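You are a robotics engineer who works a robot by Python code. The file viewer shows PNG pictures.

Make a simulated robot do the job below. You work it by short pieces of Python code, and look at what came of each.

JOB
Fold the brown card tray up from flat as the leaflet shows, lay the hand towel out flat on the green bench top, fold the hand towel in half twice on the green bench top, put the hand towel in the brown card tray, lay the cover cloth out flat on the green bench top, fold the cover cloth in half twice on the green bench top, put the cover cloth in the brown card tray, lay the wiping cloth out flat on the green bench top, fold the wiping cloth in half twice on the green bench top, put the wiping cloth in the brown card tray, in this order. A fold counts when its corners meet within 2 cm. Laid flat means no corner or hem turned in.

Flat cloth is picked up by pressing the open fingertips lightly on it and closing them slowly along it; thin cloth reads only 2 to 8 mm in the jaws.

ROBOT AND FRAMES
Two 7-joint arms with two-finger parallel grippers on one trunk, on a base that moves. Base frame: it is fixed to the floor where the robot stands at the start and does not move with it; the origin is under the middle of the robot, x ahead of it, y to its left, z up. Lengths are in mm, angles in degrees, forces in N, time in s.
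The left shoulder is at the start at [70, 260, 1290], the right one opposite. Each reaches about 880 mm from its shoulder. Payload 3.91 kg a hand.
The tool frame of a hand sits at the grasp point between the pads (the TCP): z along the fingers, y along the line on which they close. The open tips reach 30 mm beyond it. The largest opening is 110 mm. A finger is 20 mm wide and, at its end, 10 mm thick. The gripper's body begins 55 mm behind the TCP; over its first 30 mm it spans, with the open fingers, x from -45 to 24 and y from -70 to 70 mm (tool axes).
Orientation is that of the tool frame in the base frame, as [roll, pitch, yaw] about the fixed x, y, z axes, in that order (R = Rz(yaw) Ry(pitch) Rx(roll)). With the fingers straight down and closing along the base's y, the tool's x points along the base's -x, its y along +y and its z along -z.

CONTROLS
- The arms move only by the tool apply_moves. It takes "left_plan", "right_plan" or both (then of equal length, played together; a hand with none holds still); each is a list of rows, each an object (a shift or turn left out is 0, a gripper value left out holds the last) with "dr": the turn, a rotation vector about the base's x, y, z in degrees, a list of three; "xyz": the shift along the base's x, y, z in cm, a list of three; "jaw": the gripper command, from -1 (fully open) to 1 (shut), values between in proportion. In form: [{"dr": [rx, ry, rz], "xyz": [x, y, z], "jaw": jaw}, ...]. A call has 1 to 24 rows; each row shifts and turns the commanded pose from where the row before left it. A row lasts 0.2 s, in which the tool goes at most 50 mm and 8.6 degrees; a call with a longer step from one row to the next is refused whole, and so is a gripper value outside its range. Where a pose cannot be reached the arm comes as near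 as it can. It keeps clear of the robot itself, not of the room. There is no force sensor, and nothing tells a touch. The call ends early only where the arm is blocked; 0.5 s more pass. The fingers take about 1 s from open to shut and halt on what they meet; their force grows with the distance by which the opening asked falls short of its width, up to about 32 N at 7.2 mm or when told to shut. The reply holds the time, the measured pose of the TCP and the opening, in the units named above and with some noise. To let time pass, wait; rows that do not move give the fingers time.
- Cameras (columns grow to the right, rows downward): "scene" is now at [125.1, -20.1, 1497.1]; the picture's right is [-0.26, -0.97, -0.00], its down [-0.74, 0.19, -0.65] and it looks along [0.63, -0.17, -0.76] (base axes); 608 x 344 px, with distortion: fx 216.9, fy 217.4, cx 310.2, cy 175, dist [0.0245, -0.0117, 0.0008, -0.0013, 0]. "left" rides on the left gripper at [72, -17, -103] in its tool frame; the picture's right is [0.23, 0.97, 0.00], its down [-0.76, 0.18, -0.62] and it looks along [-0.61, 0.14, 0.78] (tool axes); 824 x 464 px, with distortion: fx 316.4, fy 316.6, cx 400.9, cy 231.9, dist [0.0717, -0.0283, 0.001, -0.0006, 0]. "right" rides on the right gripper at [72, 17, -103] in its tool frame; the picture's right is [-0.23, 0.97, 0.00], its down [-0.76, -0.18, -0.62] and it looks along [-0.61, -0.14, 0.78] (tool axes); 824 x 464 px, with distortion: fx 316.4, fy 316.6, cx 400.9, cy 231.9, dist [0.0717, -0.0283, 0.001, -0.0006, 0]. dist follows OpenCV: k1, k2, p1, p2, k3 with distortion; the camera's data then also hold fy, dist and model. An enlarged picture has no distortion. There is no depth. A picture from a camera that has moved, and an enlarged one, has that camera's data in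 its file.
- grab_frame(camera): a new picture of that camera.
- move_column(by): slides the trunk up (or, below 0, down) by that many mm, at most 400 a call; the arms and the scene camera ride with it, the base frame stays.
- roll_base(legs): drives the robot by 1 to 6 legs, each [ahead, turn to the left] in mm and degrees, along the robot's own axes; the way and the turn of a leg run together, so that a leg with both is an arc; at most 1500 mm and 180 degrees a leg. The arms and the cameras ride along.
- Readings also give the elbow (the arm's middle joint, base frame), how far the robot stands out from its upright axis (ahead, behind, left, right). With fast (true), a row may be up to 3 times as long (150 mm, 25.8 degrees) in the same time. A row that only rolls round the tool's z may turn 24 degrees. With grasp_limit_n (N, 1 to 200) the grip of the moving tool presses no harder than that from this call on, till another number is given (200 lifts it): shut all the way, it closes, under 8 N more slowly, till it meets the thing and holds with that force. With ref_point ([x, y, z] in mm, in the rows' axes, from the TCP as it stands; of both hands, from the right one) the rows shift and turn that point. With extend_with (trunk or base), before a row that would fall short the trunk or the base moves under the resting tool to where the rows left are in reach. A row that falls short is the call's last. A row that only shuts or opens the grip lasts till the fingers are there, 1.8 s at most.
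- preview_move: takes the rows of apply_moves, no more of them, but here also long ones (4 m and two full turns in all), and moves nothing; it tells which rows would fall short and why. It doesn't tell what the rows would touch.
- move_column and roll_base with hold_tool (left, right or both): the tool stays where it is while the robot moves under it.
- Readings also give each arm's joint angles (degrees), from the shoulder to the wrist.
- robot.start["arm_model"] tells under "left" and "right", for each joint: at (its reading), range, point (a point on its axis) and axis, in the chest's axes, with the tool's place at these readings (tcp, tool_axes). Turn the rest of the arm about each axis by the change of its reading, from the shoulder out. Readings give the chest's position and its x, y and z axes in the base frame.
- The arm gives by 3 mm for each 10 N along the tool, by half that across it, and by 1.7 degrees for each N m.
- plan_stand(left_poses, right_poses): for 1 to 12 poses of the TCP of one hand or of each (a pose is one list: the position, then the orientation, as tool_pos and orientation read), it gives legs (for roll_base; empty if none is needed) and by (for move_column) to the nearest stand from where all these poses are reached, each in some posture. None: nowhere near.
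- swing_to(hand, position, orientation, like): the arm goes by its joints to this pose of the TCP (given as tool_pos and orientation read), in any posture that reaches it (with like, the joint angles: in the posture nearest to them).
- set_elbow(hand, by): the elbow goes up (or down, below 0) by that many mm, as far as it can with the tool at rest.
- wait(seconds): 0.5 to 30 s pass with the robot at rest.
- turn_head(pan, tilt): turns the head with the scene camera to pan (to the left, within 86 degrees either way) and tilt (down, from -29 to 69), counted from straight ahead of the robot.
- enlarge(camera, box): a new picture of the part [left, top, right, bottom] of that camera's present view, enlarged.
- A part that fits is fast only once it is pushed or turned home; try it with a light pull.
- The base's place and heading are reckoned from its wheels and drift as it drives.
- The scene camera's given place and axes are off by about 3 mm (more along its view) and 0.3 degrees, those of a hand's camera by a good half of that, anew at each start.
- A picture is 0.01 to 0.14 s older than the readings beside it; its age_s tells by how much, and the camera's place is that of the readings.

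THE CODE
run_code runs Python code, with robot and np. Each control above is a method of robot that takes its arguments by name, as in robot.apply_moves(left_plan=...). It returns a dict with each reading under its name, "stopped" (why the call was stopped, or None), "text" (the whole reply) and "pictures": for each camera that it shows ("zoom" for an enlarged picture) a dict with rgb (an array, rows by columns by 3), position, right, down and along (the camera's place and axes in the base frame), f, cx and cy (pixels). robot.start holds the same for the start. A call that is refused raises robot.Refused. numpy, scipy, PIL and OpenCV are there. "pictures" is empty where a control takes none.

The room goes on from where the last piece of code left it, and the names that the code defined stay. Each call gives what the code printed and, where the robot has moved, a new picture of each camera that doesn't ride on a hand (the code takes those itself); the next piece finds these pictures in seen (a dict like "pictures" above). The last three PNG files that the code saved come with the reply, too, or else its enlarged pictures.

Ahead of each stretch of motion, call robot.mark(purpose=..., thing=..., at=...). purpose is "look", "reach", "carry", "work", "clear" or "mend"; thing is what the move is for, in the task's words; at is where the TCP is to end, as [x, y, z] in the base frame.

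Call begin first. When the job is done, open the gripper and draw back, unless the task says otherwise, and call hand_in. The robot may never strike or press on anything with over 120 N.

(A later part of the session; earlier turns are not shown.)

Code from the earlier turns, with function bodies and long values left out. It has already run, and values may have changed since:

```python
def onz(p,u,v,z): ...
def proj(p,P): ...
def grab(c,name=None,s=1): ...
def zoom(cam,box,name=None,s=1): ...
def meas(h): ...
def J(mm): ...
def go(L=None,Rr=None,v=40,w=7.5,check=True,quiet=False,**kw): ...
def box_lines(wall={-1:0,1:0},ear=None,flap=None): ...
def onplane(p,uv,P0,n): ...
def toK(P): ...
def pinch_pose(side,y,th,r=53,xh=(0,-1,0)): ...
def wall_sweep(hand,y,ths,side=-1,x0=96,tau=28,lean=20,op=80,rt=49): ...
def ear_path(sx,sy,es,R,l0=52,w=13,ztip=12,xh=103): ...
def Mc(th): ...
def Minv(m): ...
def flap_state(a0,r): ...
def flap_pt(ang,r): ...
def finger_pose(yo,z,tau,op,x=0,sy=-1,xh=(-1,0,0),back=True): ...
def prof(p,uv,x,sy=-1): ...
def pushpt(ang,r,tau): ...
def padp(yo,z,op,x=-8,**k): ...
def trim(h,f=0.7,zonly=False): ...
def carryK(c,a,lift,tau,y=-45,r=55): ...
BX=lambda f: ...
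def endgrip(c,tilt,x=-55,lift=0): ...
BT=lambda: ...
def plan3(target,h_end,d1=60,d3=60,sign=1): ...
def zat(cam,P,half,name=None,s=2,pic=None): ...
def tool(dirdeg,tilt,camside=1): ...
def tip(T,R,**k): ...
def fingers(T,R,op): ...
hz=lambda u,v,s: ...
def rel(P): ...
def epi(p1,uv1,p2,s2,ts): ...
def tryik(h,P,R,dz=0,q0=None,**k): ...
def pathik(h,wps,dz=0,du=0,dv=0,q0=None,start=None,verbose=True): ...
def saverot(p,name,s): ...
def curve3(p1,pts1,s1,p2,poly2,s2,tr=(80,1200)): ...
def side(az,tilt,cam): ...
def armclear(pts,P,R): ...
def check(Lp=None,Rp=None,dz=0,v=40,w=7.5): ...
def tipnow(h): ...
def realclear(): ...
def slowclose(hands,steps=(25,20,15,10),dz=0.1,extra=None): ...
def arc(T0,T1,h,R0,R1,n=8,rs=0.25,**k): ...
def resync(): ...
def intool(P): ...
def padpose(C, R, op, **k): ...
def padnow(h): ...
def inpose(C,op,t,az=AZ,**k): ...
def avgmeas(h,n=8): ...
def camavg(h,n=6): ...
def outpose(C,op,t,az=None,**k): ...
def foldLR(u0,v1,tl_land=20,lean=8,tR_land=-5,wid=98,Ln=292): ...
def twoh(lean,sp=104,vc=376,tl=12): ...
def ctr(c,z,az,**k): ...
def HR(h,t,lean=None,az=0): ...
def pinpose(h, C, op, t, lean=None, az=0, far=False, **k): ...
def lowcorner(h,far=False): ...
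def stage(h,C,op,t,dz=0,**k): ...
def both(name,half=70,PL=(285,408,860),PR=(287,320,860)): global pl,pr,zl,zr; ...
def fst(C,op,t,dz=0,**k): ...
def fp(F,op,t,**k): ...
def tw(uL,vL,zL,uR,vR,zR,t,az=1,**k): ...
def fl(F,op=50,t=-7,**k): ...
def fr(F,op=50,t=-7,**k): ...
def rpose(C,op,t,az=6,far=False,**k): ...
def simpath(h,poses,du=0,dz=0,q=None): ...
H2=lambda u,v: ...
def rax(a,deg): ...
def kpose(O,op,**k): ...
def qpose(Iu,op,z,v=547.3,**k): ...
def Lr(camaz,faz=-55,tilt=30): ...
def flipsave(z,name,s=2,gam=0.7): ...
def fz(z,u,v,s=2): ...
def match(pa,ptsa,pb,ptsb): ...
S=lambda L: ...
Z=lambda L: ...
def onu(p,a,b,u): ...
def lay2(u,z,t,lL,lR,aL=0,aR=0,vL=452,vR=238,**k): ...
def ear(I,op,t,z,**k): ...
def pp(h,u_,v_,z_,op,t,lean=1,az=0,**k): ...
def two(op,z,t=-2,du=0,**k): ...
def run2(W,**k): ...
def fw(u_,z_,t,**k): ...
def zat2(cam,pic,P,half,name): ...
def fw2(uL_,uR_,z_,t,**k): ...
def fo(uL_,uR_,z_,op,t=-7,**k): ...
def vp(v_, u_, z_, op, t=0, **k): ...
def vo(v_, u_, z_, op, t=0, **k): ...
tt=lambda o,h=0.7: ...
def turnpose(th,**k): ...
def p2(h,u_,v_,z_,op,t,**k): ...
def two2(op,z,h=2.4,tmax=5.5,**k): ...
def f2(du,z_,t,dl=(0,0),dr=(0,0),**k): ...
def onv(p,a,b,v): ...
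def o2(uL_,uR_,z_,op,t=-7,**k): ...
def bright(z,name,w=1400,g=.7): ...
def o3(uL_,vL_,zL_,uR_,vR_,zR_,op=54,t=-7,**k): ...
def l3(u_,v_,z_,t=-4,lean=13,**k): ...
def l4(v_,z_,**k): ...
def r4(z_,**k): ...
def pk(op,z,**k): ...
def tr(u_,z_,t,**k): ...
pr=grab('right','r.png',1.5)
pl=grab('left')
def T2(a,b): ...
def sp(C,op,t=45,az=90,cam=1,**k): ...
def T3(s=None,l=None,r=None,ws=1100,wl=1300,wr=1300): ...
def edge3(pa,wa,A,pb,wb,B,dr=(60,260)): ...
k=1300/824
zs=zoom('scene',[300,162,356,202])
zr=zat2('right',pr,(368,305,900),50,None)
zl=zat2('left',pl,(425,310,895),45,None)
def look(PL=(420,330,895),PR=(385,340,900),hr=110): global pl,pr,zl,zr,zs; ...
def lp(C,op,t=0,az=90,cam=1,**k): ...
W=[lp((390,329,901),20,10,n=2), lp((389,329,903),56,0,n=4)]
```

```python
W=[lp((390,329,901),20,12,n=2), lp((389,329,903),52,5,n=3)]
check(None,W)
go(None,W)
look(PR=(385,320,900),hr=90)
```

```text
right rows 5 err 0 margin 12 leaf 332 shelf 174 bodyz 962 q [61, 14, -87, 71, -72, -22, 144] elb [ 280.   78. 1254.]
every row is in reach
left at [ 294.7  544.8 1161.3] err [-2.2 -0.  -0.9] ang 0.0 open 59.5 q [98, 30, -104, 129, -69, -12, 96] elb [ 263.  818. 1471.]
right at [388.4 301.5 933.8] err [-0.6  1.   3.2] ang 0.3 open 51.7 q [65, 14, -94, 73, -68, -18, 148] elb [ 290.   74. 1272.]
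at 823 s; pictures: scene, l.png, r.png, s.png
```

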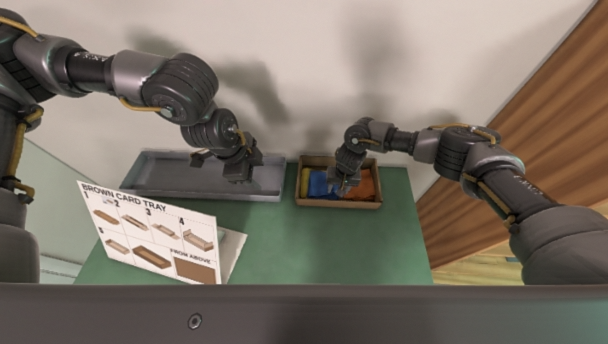

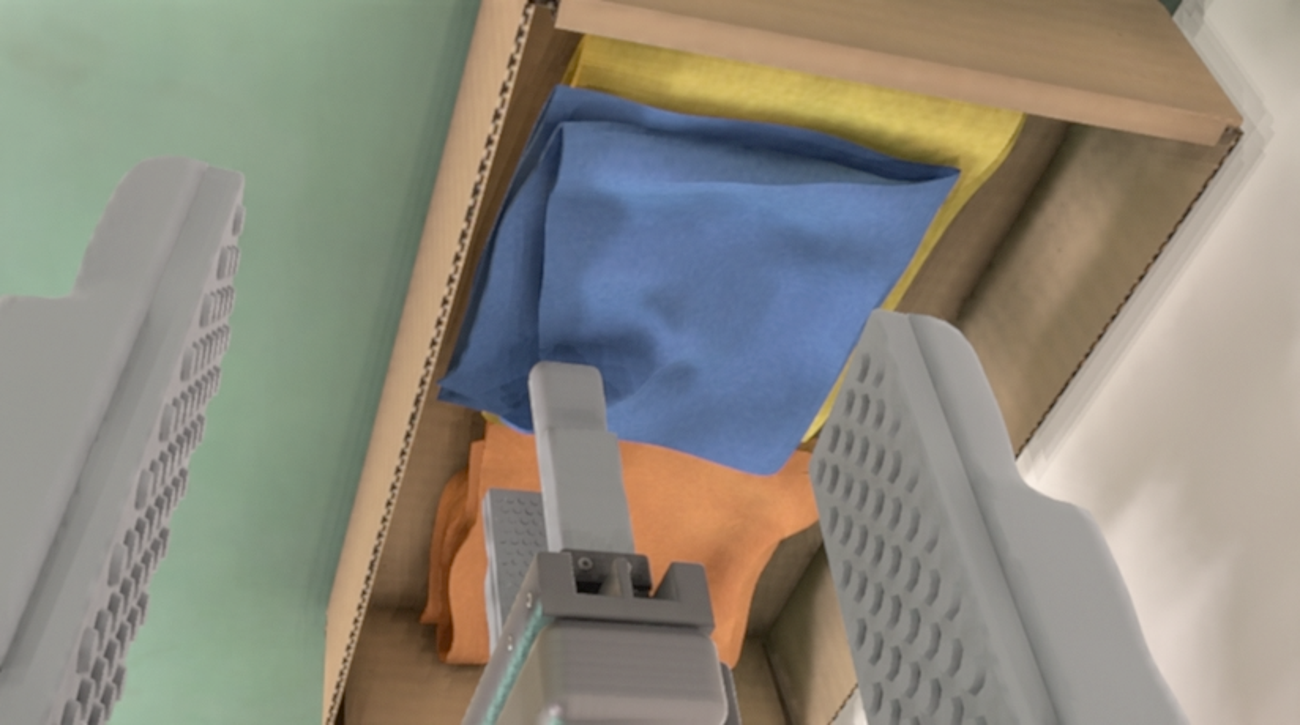

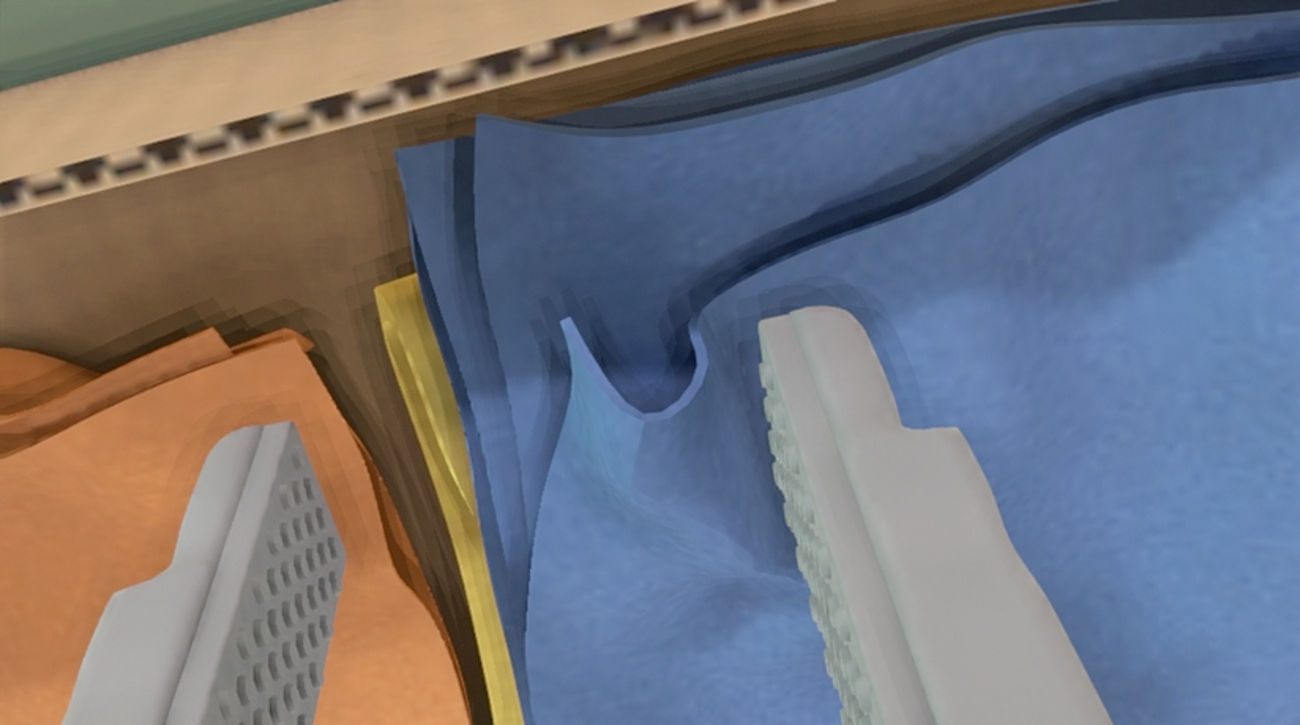

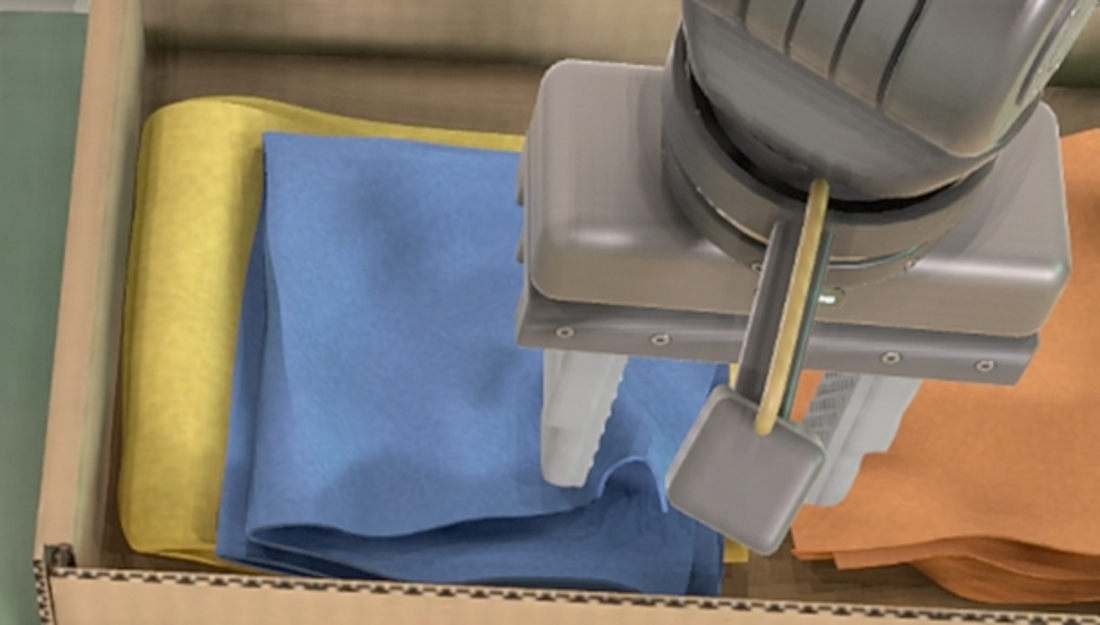

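```python
print('corner',T3((665,510),None,(566,319)),'arch',T3((640,459),None,(650,416)),'foot',T3((598,497),None,(695,315)))
print('c2',T3(None,(441,385),(478,114)),'c3',T3(None,(440,400),(397,151)))
print('left pad tip',T3((584,487),None,(759,322)), meas('right')[0]+meas('right')[1]@np.array([10,26,30]))
print('2 hem'); edge3(zr,1300,[(478,114),(540,124),(640,129),(760,105),(880,65),(1000,28)],zl,1300,[(441,385),(455,365),(468,330),(485,270),(505,215),(530,170),(555,125)],dr=(120,220));
```

```text
corner (array([363.5, 310.3, 928. ]), [1.3, 1.3]) arch (array([370.9, 316.1, 937.1]), [0.3, 0.3]) foot (array([374.2, 324. , 912.3]), [0.7, 0.7])
c2 (array([356.8, 307. , 890.6]), [0.6, 0.6]) c3 (array([359.1, 297.1, 887. ]), [0.3, 0.3])
left pad tip (array([370.1, 328.3, 925. ]), [0.9, 0.9]) [378.4 329.9 906.1]
2 hem
(478, 114) [356.1 307.1 890.5] 2.6
(540, 124) [358.1 313.3 892.9] 0.1
(640, 129) [364.2 324.6 884. ] 2.7
(760, 105) [381.6 348.1 833.3] 0.0
(880, 65) [370.8 358.5 863.2] 0.2
(1000, 28) [357.2 358.8 904.5] 0.1
at 823 s; pictures: none, as the robot has not moved
```

```python
zl=zat2('left',pl,(380,305,897),30,None); bright(zl,'l.png',1300,.55)
for nm,a in (('corner',(566,319)),('arch',(650,416)),('foot',(695,315))):
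    for zz in (890,895,900,905,910,915):
        X=onz(zr,a[0]/k,a[1]/k,zz); print(nm,X.round(1),(proj(zl,X[None])[0]*k).round())
```

```text
corner [382.  311.4 890. ] [667. 292.]
corner [379.7 311.3 895. ] [654. 318.]
corner [377.5 311.3 900. ] [641. 344.]
corner [375.2 311.2 905. ] [628. 370.]
corner [372.9 311.2 910. ] [614. 397.]
corner [370.6 311.1 915. ] [600. 425.]
arch [397.7 319.  890. ] [800. 261.]
arch [394.9 318.7 895. ] [784. 288.]
arch [392.1 318.4 900. ] [767. 315.]
arch [389.3 318.1 905. ] [750. 342.]
arch [386.5 317.8 910. ] [732. 370.]
arch [383.7 317.5 915. ] [715. 398.]
foot [385.7 326.7 890. ] [724. 206.]
foot [383.3 326.2 895. ] [710. 235.]
foot [380.9 325.6 900. ] [695. 264.]
foot [378.5 325.  905. ] [679. 293.]
foot [376.1 324.5 910. ] [664. 323.]
foot [373.7 323.9 915. ] [648. 353.]
at 823 s; pictures: l.png
```

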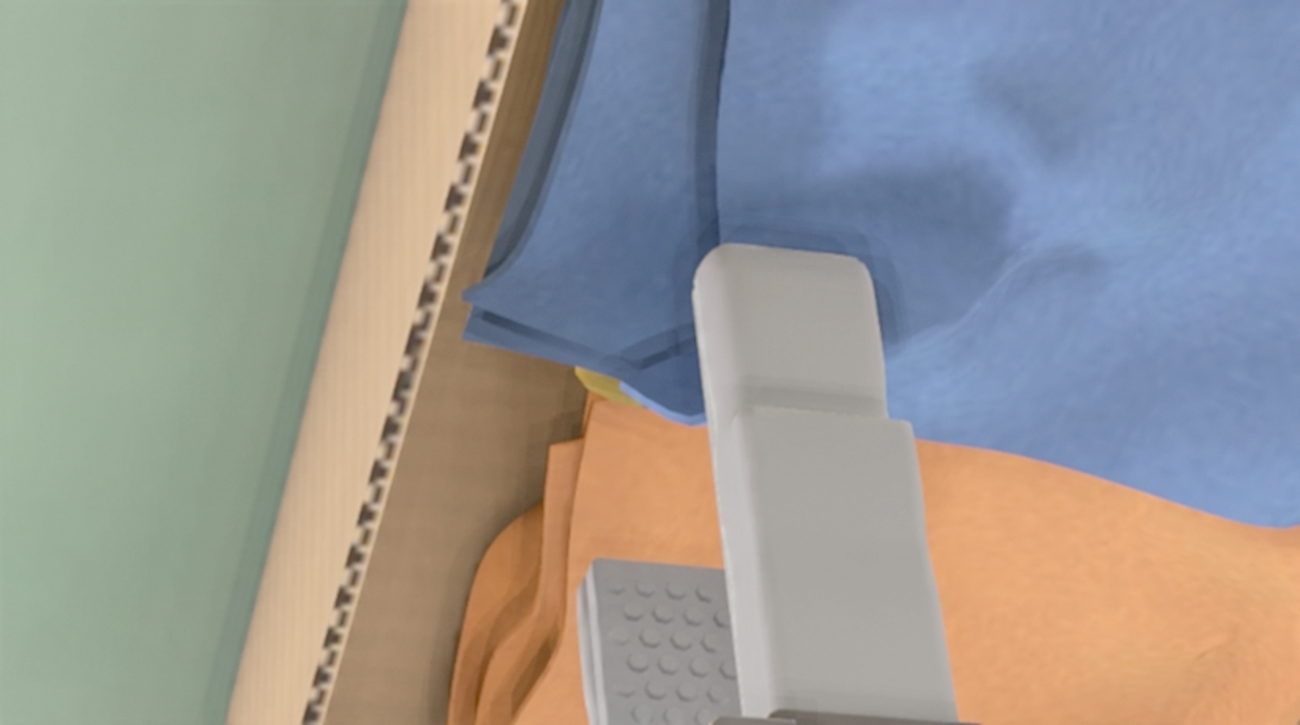

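```python
print('right pad near corner',T3(None,(595,560),(292,422)))
P,R=meas('right'); print('model',P+R@np.array([10,-25.85,30]), 'cmd', P-np.array([-.6,1,3.2])+R@np.array([10,-25.85,30]))
print('corner',T3(None,(620,385),(566,319)))
print('hem'); edge3(zr,1300,[(566,319),(585,360),(610,395),(630,411),(650,416),(680,402),(700,375),(703,345),(695,315)],zl,1300,[(620,385),(645,402),(680,418),(703,420)],dr=(100,170));
zr2=zat2('right',pr,(382,315,905),35,None); bright(zr2,'r.png',1300,.6)
```

```text
right pad near corner (array([378. , 279.3, 907.4]), [0.1, 0.1])
model [378.6 278.3 901.6] cmd [379.2 277.3 898.4]
corner (array([373.9, 311.2, 907.6]), [0.0, 0.0])
hem
(566, 319) [374.  311.2 907.6] 0.3
(585, 360) [377.2 312.1 911.6] 0.2
(610, 395) [380.  313.8 915.1] 0.2
(630, 411) [381.5 315.4 916.8] 0.2
(650, 416) [381.6 317.2 918.7] 0.2
(680, 402) [379.1 320.2 921.8] 0.2
(700, 375) [375.7 322.4 923.6] 0.4
(703, 345) [373.  323.2 923.1] 0.4
(695, 315) [370.7 323.2 921.2] 0.3
at 823 s; pictures: r.png
```

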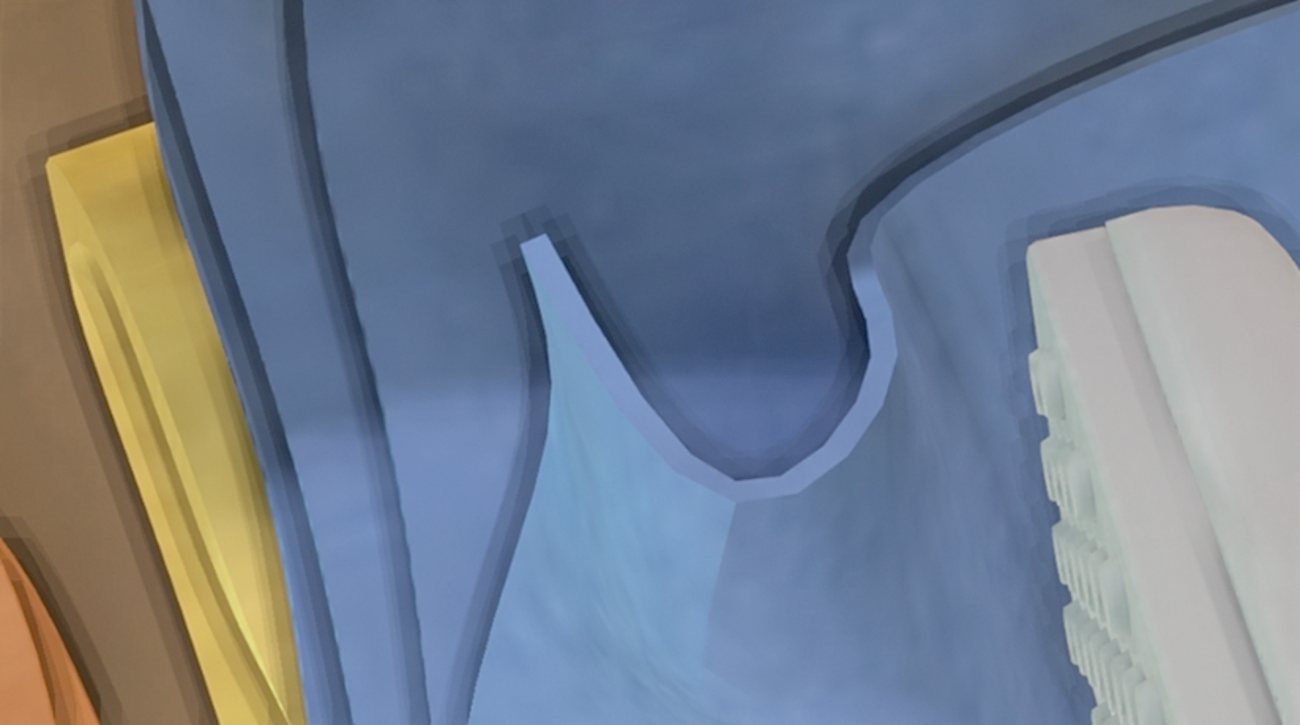

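```python
W=[sp((387,297,918),40,10,v=14), sp((387,320,917),30,15,v=12), sp((387,320,911),30,15,v=6), sp((382,313,901),30,15,v=5)]
check(None,W)
go(None,W)
def look2(PL=(385,315,897),PR=(378,315,900),hl=40,hr=65):
    global zl,zr,zs,pl,pr
    pl=grab('left'); pr=grab('right'); zl=zat2('left',pl,PL,hl,None); zr=zat2('right',pr,PR,hr,None)
    bright(zl,'l.png',1300,.6); bright(zr,'r.png',1300,.6)
    zs=zoom('scene',[300,162,356,202]); bright(zs,'s.png',1100)
look2()
```

```text
right rows 8 err 0 margin 16 leaf 317 shelf 177 bodyz 969 q [57, 18, -81, 75, -66, -20, 139] elb [ 266.   53. 1237.]
every row is in reach
left at [ 294.6  544.5 1161.4] err [-2.2 -0.3 -0.8] ang 0.0 open 59.5 q [98, 30, -104, 130, -69, -12, 96] elb [ 263.  818. 1471.]
right at [380.5 320.3 937.2] err [-1.5  0.5  3.3] ang 0.2 open 29.9 q [63, 18, -92, 77, -61, -15, 145] elb [ 281.   52. 1263.]
at 825 s; pictures: scene, l.png, r.png, s.png
```

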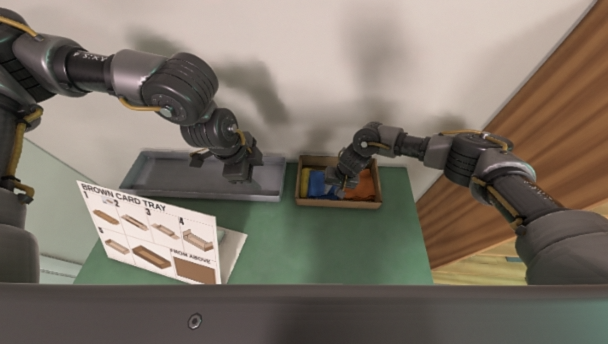

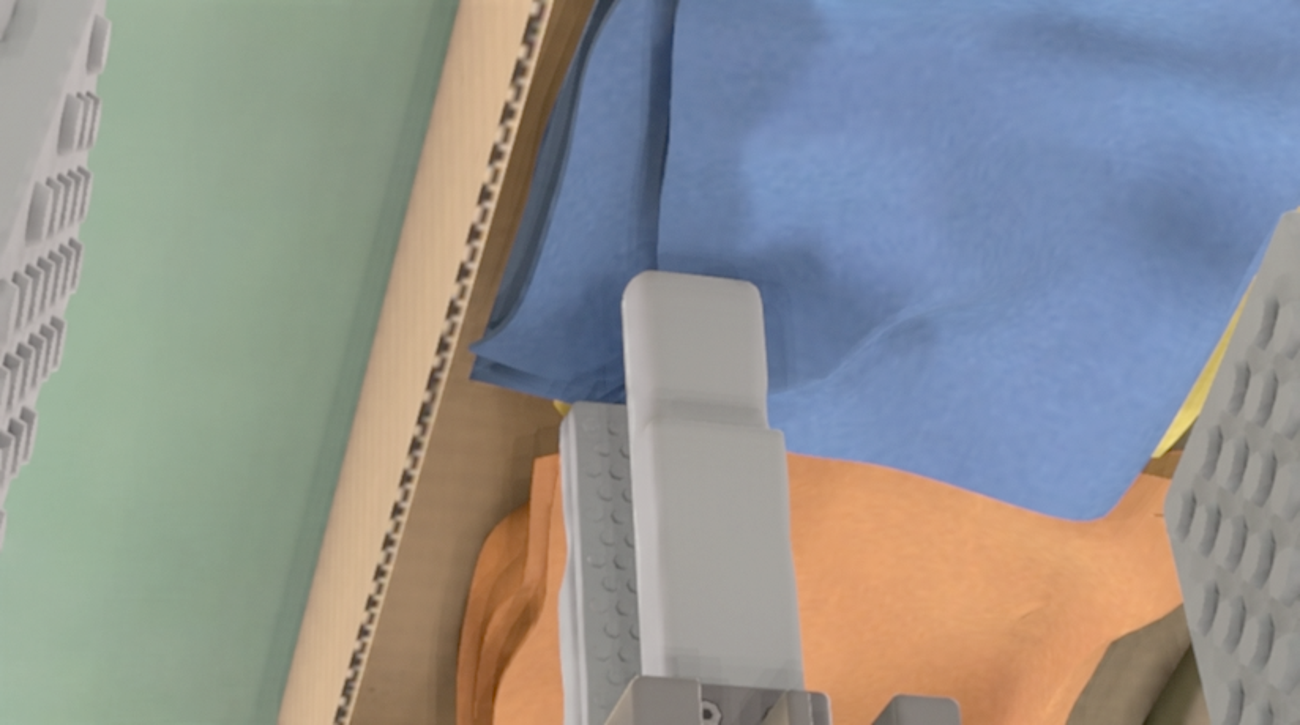

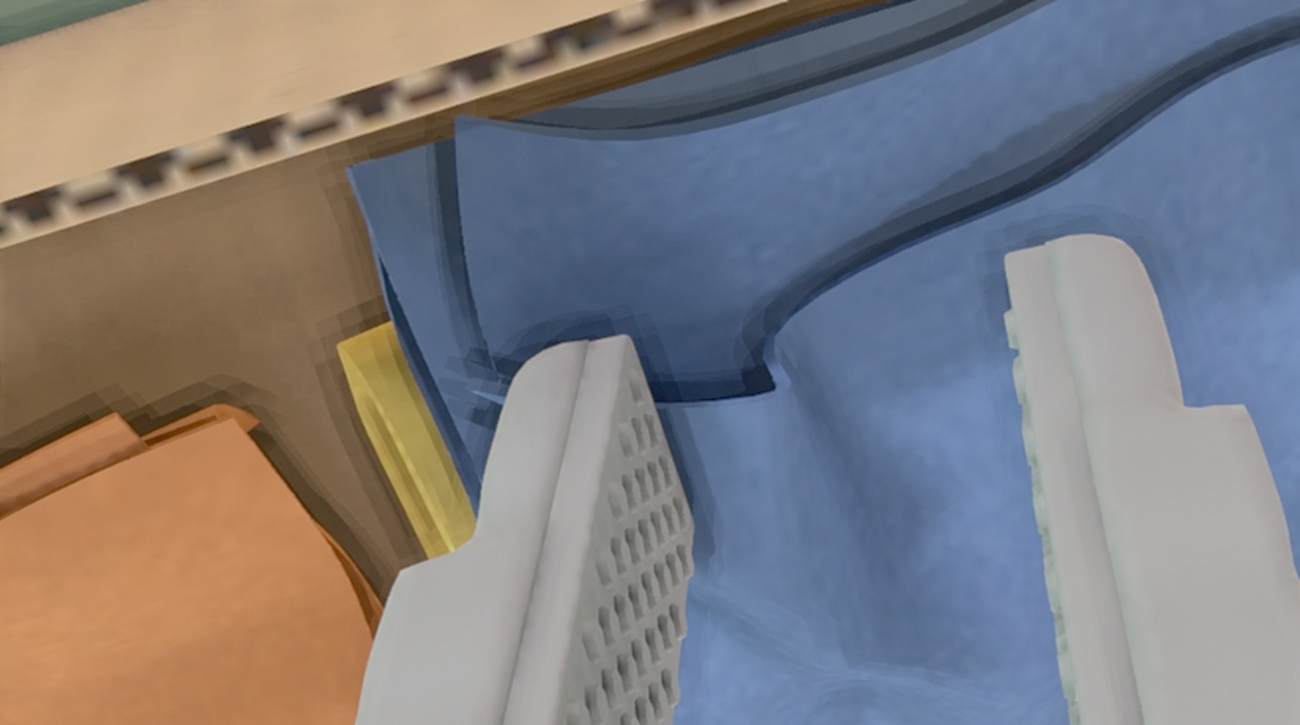

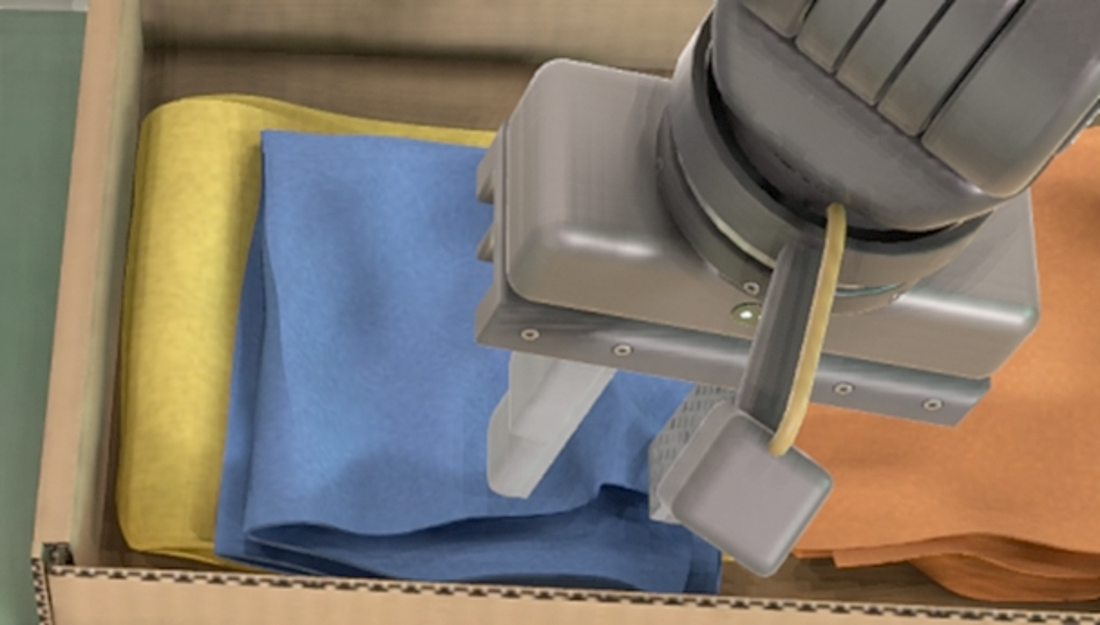

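```python
for nm,a in (('corner',(474,392)),('hem',(660,404)),('pleat',(775,390)),('foot',(772,335))):
    print(nm,[onz(zr,a[0]/k,a[1]/k,zz).round(1).tolist() for zz in (892,897,902,907)])
print('c2',T3(None,(471,348),(457,116)),'c3',T3(None,(471,378),(347,168)),'pad',T3(None,(571,403),(628,335)))
print('towel', T3(None,(556,410),(337,345)))
```

```text
corner [[379.7, 299.6, 892.0], [377.3, 300.0, 897.0], [374.9, 300.4, 902.0], [372.6, 300.8, 907.0]]
hem [[386.9, 315.1, 892.0], [384.2, 315.0, 897.0], [381.6, 314.9, 902.0], [379.0, 314.7, 907.0]]
pleat [[389.4, 325.8, 892.0], [386.6, 325.3, 897.0], [383.9, 324.8, 902.0], [381.2, 324.4, 907.0]]
foot [[383.8, 326.9, 892.0], [381.3, 326.4, 897.0], [378.8, 325.9, 902.0], [376.3, 325.4, 907.0]]
c2 (array([356.6, 306.8, 889.7]), [0.0, 0.0]) c3 (array([359.1, 296.3, 885.9]), [0.1, 0.1]) pad (array([370.8, 314.1, 908.7]), [0.5, 0.5])
towel (array([375.5, 288.9, 883.6]), [0.6, 0.6])
at 825 s; pictures: none, as the robot has not moved
```

```python
W=[sp((380,313,893),22,10,v=5), sp((379,313,882),20,6,v=6)]
check(None,W)
go(None,W)
look2()
```

```text
right rows 4 err 0 margin 15 leaf 319 shelf 185 bodyz 960 q [59, 12, -87, 69, -69, -23, 143] elb [ 275.   91. 1240.]
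every row is in reach
left at [ 294.9  543.2 1162.6] err [-1.9 -1.6  0.4] ang 0.0 open 59.5 q [98, 30, -104, 130, -69, -12, 96] elb [ 263.  818. 1471.]
right at [378.3 319.7 917.2] err [-0.7 -0.1  4.3] ang 0.3 open 19.6 q [63, 12, -95, 71, -66, -18, 147] elb [ 284.   91. 1256.]
at 827 s; pictures: scene, l.png, r.png, s.png
```

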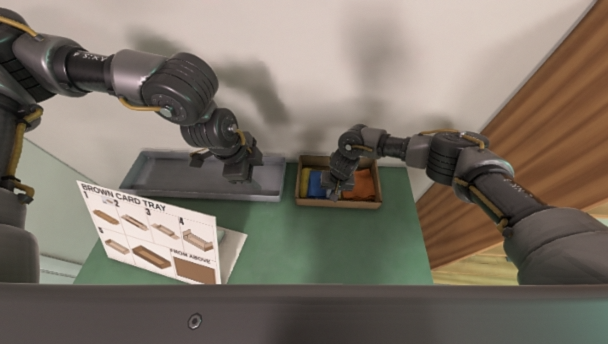

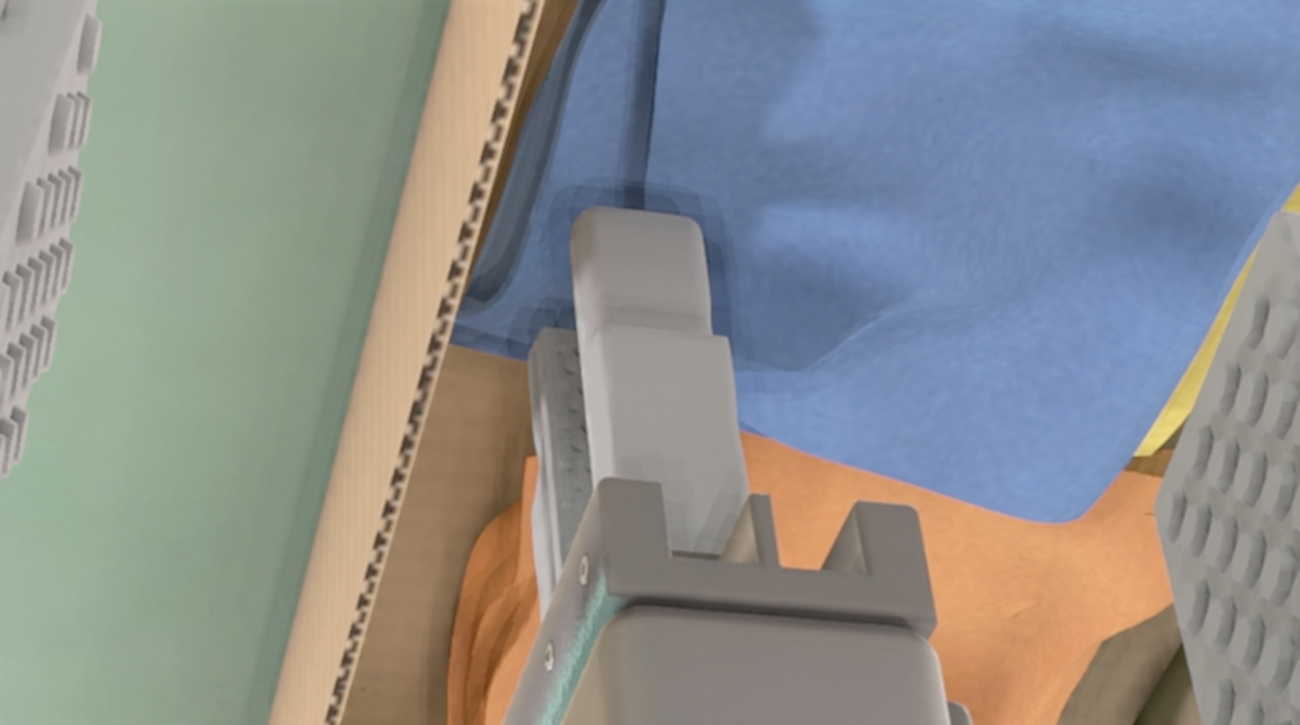

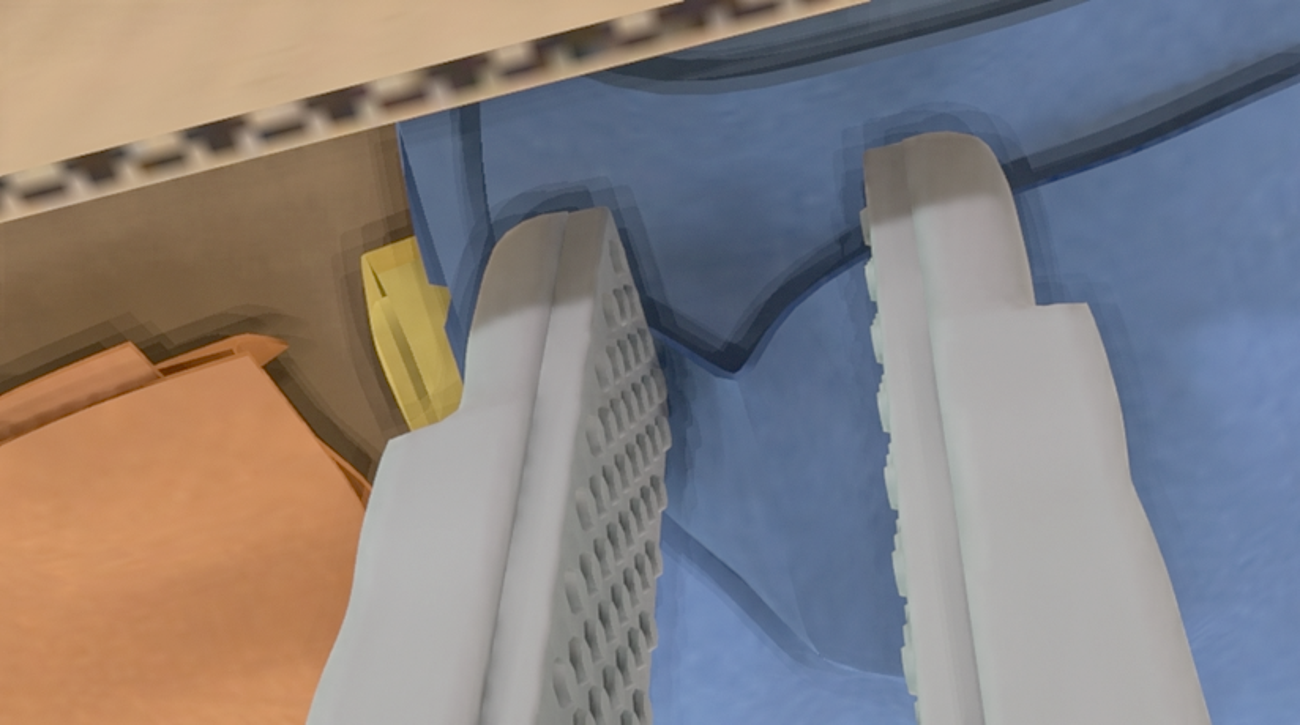

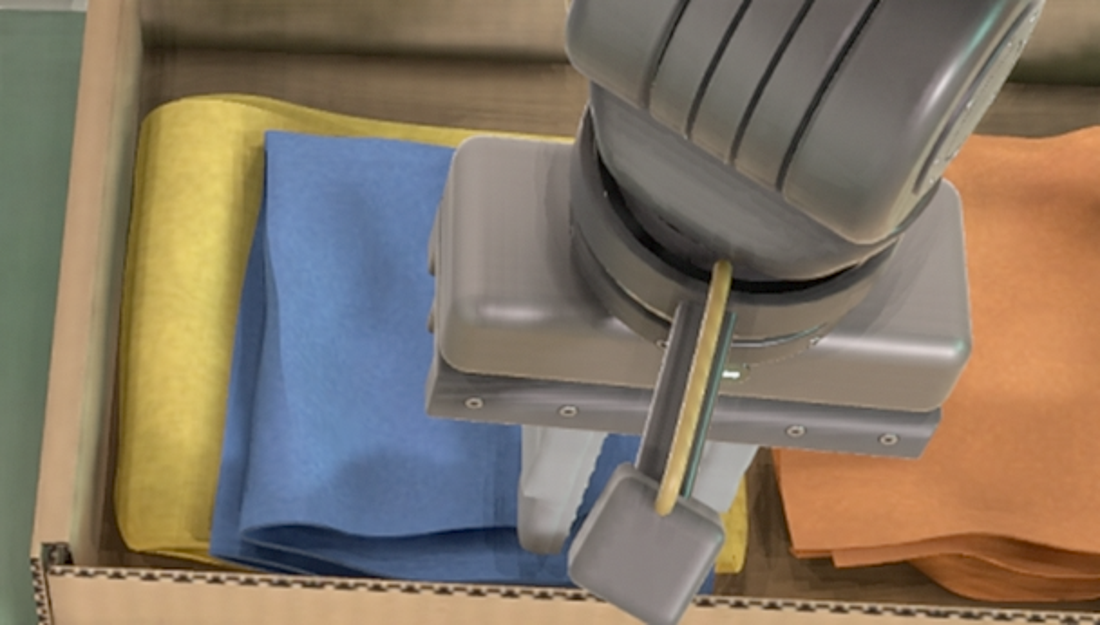

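```python
W=[sp((379,313,881),34,4,n=4), sp((379,313,881),34,4,n=8)]
check(None,W)
go(None,W)
look2()
```

```text
right rows 12 err 0 margin 11 leaf 311 shelf 220 bodyz 961 q [57, 9, -83, 65, -73, -27, 141] elb [ 270.  108. 1231.]
every row is in reach
left at [ 295.1  543.6 1162.5] err [-1.7 -1.3  0.3] ang 0.0 open 59.5 q [98, 30, -104, 130, -69, -12, 96] elb [ 263.  818. 1471.]
right at [379.5 328.5 915.1] err [0.5 0.7 3. ] ang 0.5 open 33.5 q [63, 9, -95, 68, -67, -19, 148] elb [ 286.  111. 1258.]
at 829 s; pictures: scene, l.png, r.png, s.png
```

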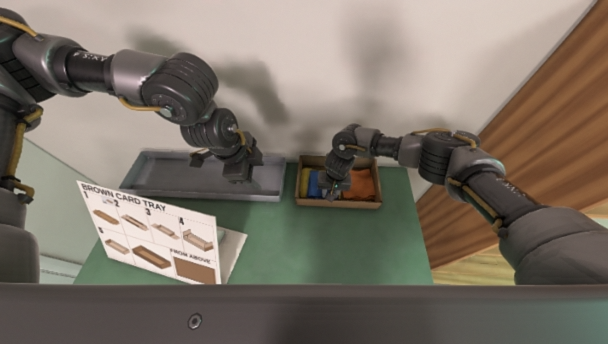

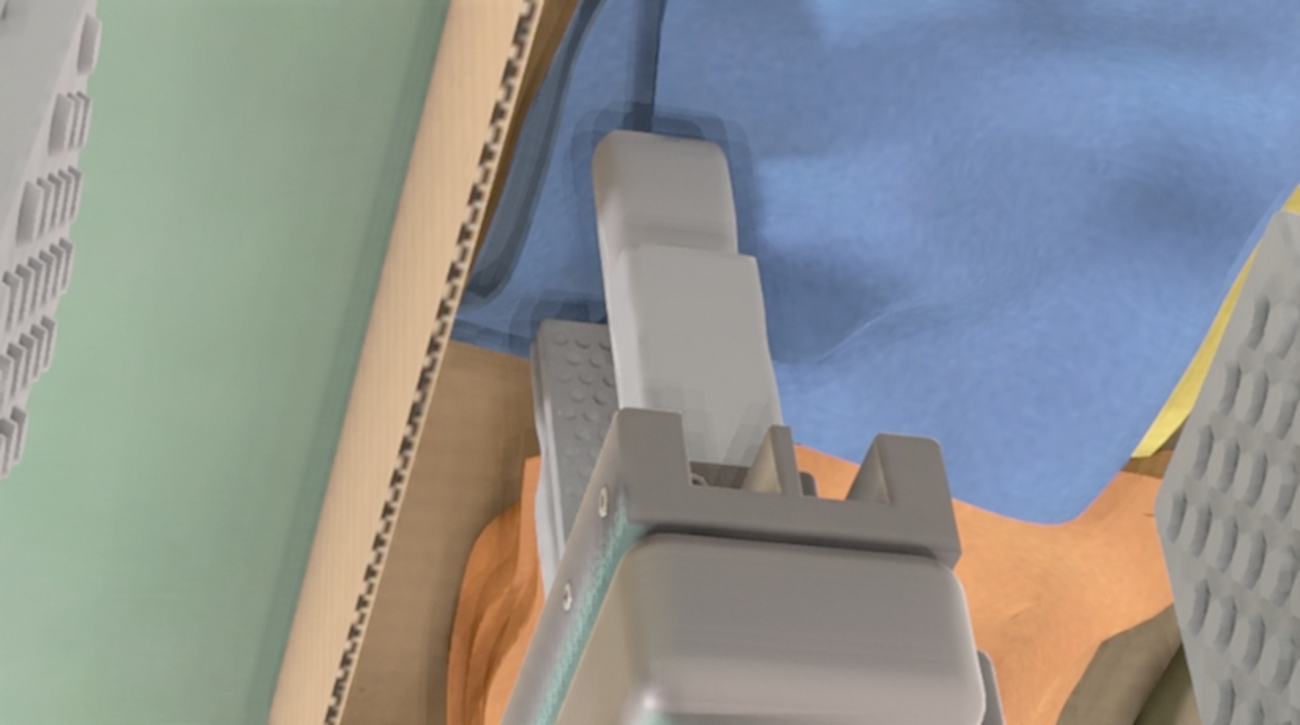

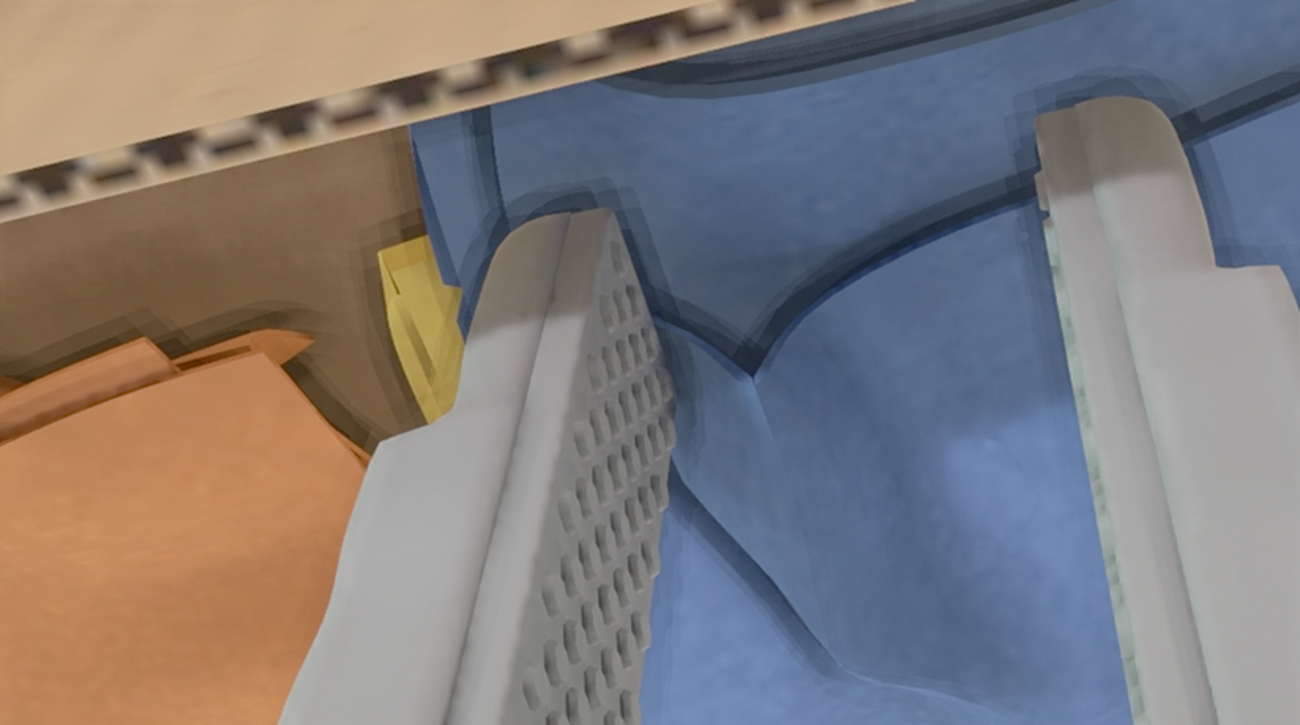

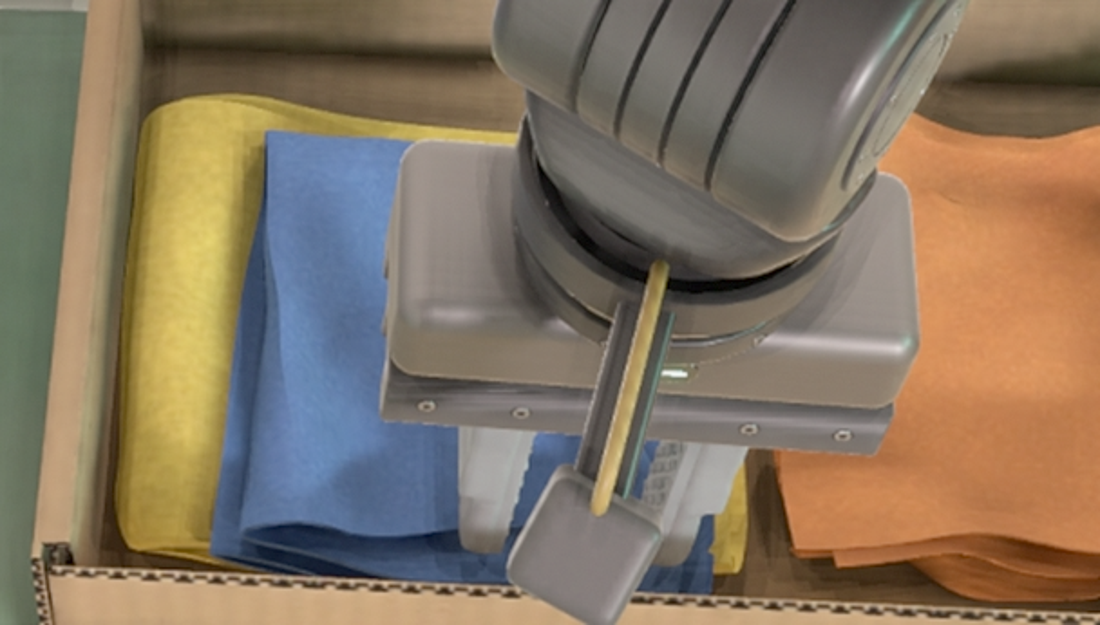

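```python
W=[sp((381,313,900),34,6,v=10), sp((425,295,925),34,25,v=25)]
check(None,W)
go(None,W)
look2(PL=(420,320,897),PR=(385,305,895),hl=60,hr=60)
bright(pr,'r0.png',1300)
```

```text
right rows 5 err 0 margin 14 leaf 308 shelf 145 bodyz 971 q [59, 22, -79, 71, -61, -7, 130] elb [ 267.   21. 1253.]
every row is in reach
left at [ 295.   543.3 1162.6] err [-1.8 -1.5  0.4] ang 0.0 open 59.5 q [98, 30, -104, 130, -69, -12, 96] elb [ 264.  818. 1471.]
right at [425.9 296.8 962.9] err [ 0.9 -0.9  3.5] ang 0.1 open 33.5 q [64, 23, -87, 73, -56, -4, 135] elb [ 274.   16. 1271.]
at 831 s; pictures: scene, r.png, s.png, r0.png
```

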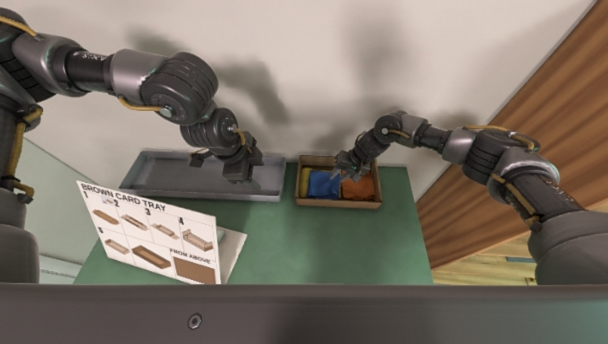

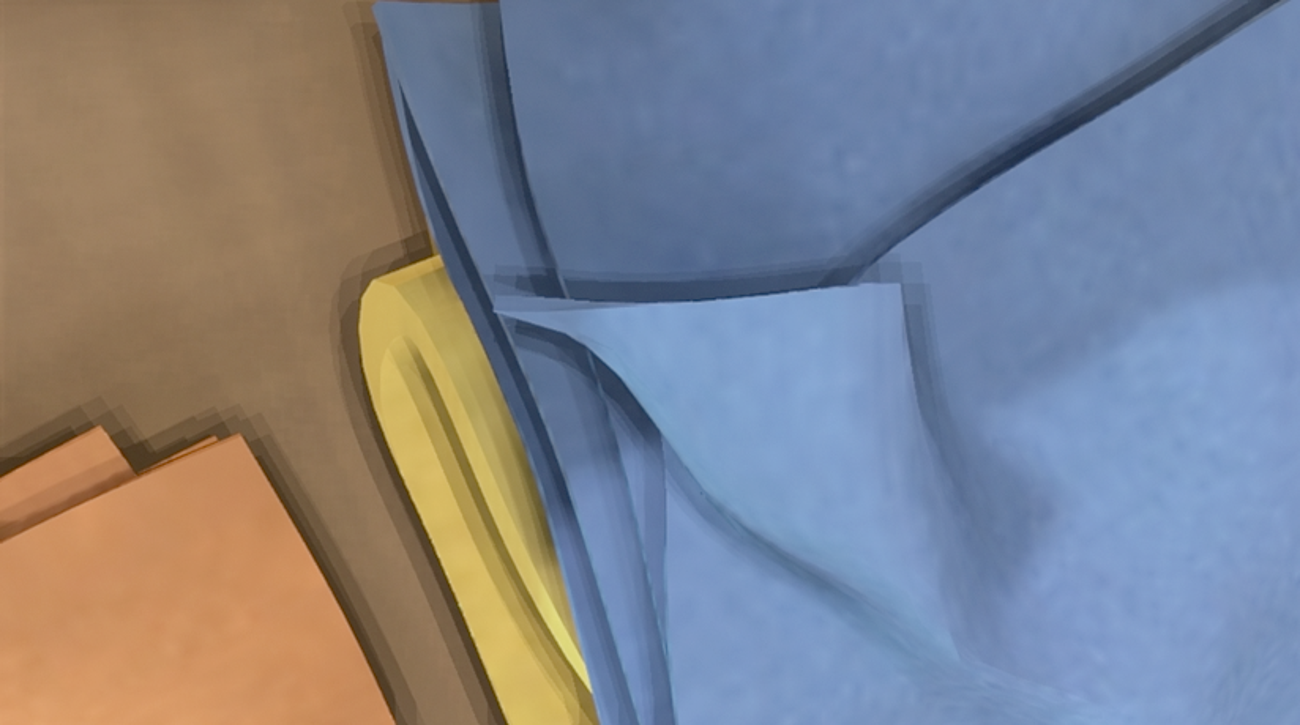

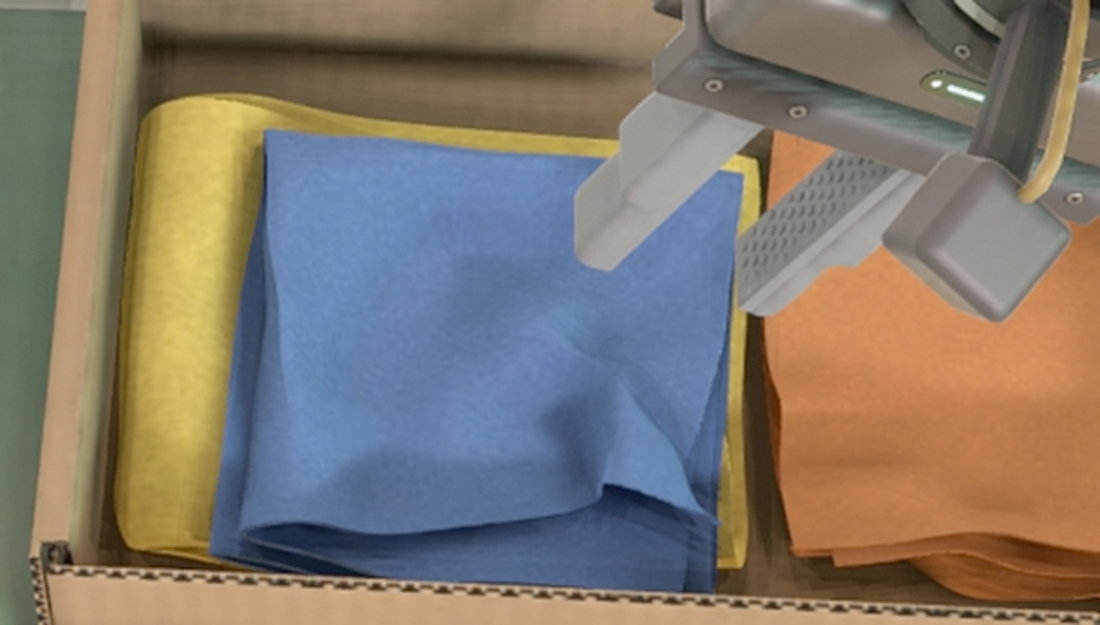

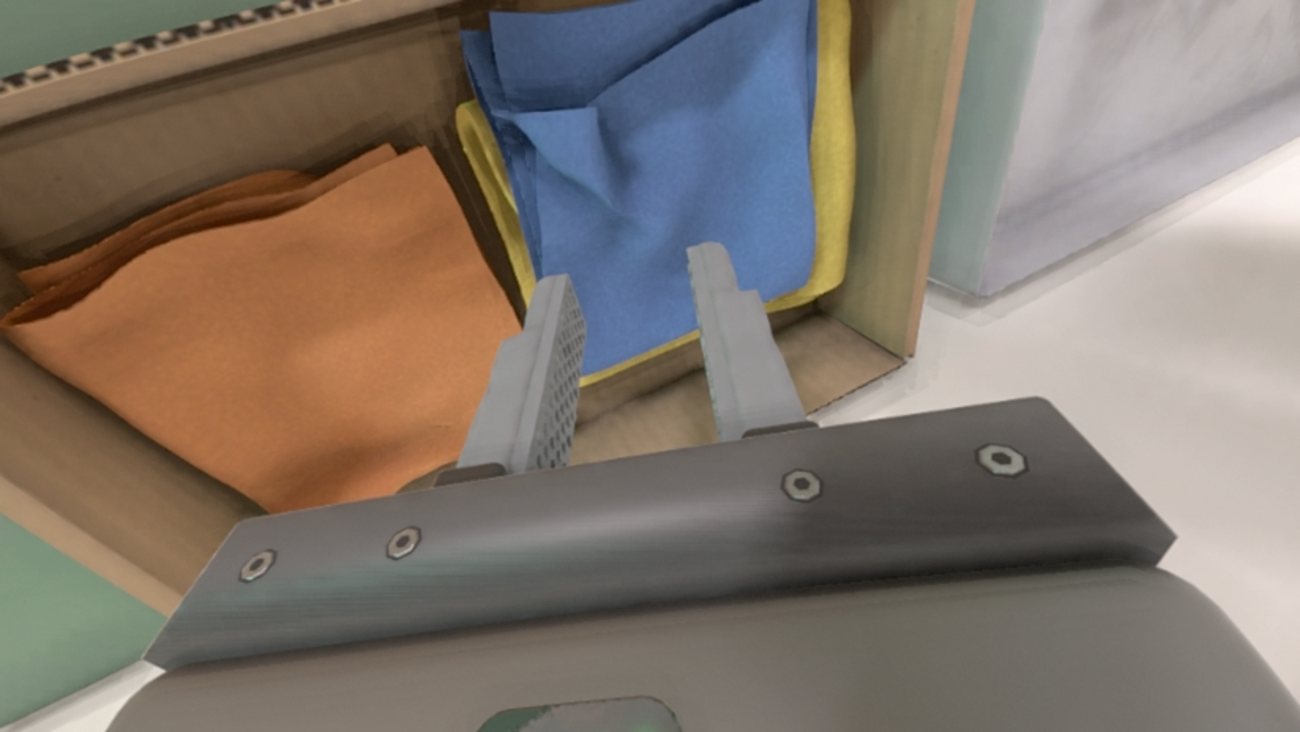

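```python
bright(zl,'l.png',1300,.6)
zr1=zr; 
print('top SR',T3((720,526),None,(495,311)),'pleat',T3((602,485),None,(902,284)))
zr=pr
print('c2 ray',[onz(pr,490/k,12/k,zz).round(1).tolist() for zz in (885,890,895)],'c3 ray',[onz(pr,460/k,31/k,zz).round(1).tolist() for zz in (882,887,892)])
zr=zr1
```

```text
top SR (array([377.8, 293.7, 892.8]), [1.9, 1.9]) pleat (array([382.9, 322.9, 903.3]), [2.1, 2.1])
c2 ray [[356.4, 306.3, 885.0], [356.3, 305.3, 890.0], [356.2, 304.2, 895.0]] c3 ray [[358.6, 296.7, 882.0], [358.5, 296.0, 887.0], [358.3, 295.3, 892.0]]
at 831 s; pictures: l.png
```

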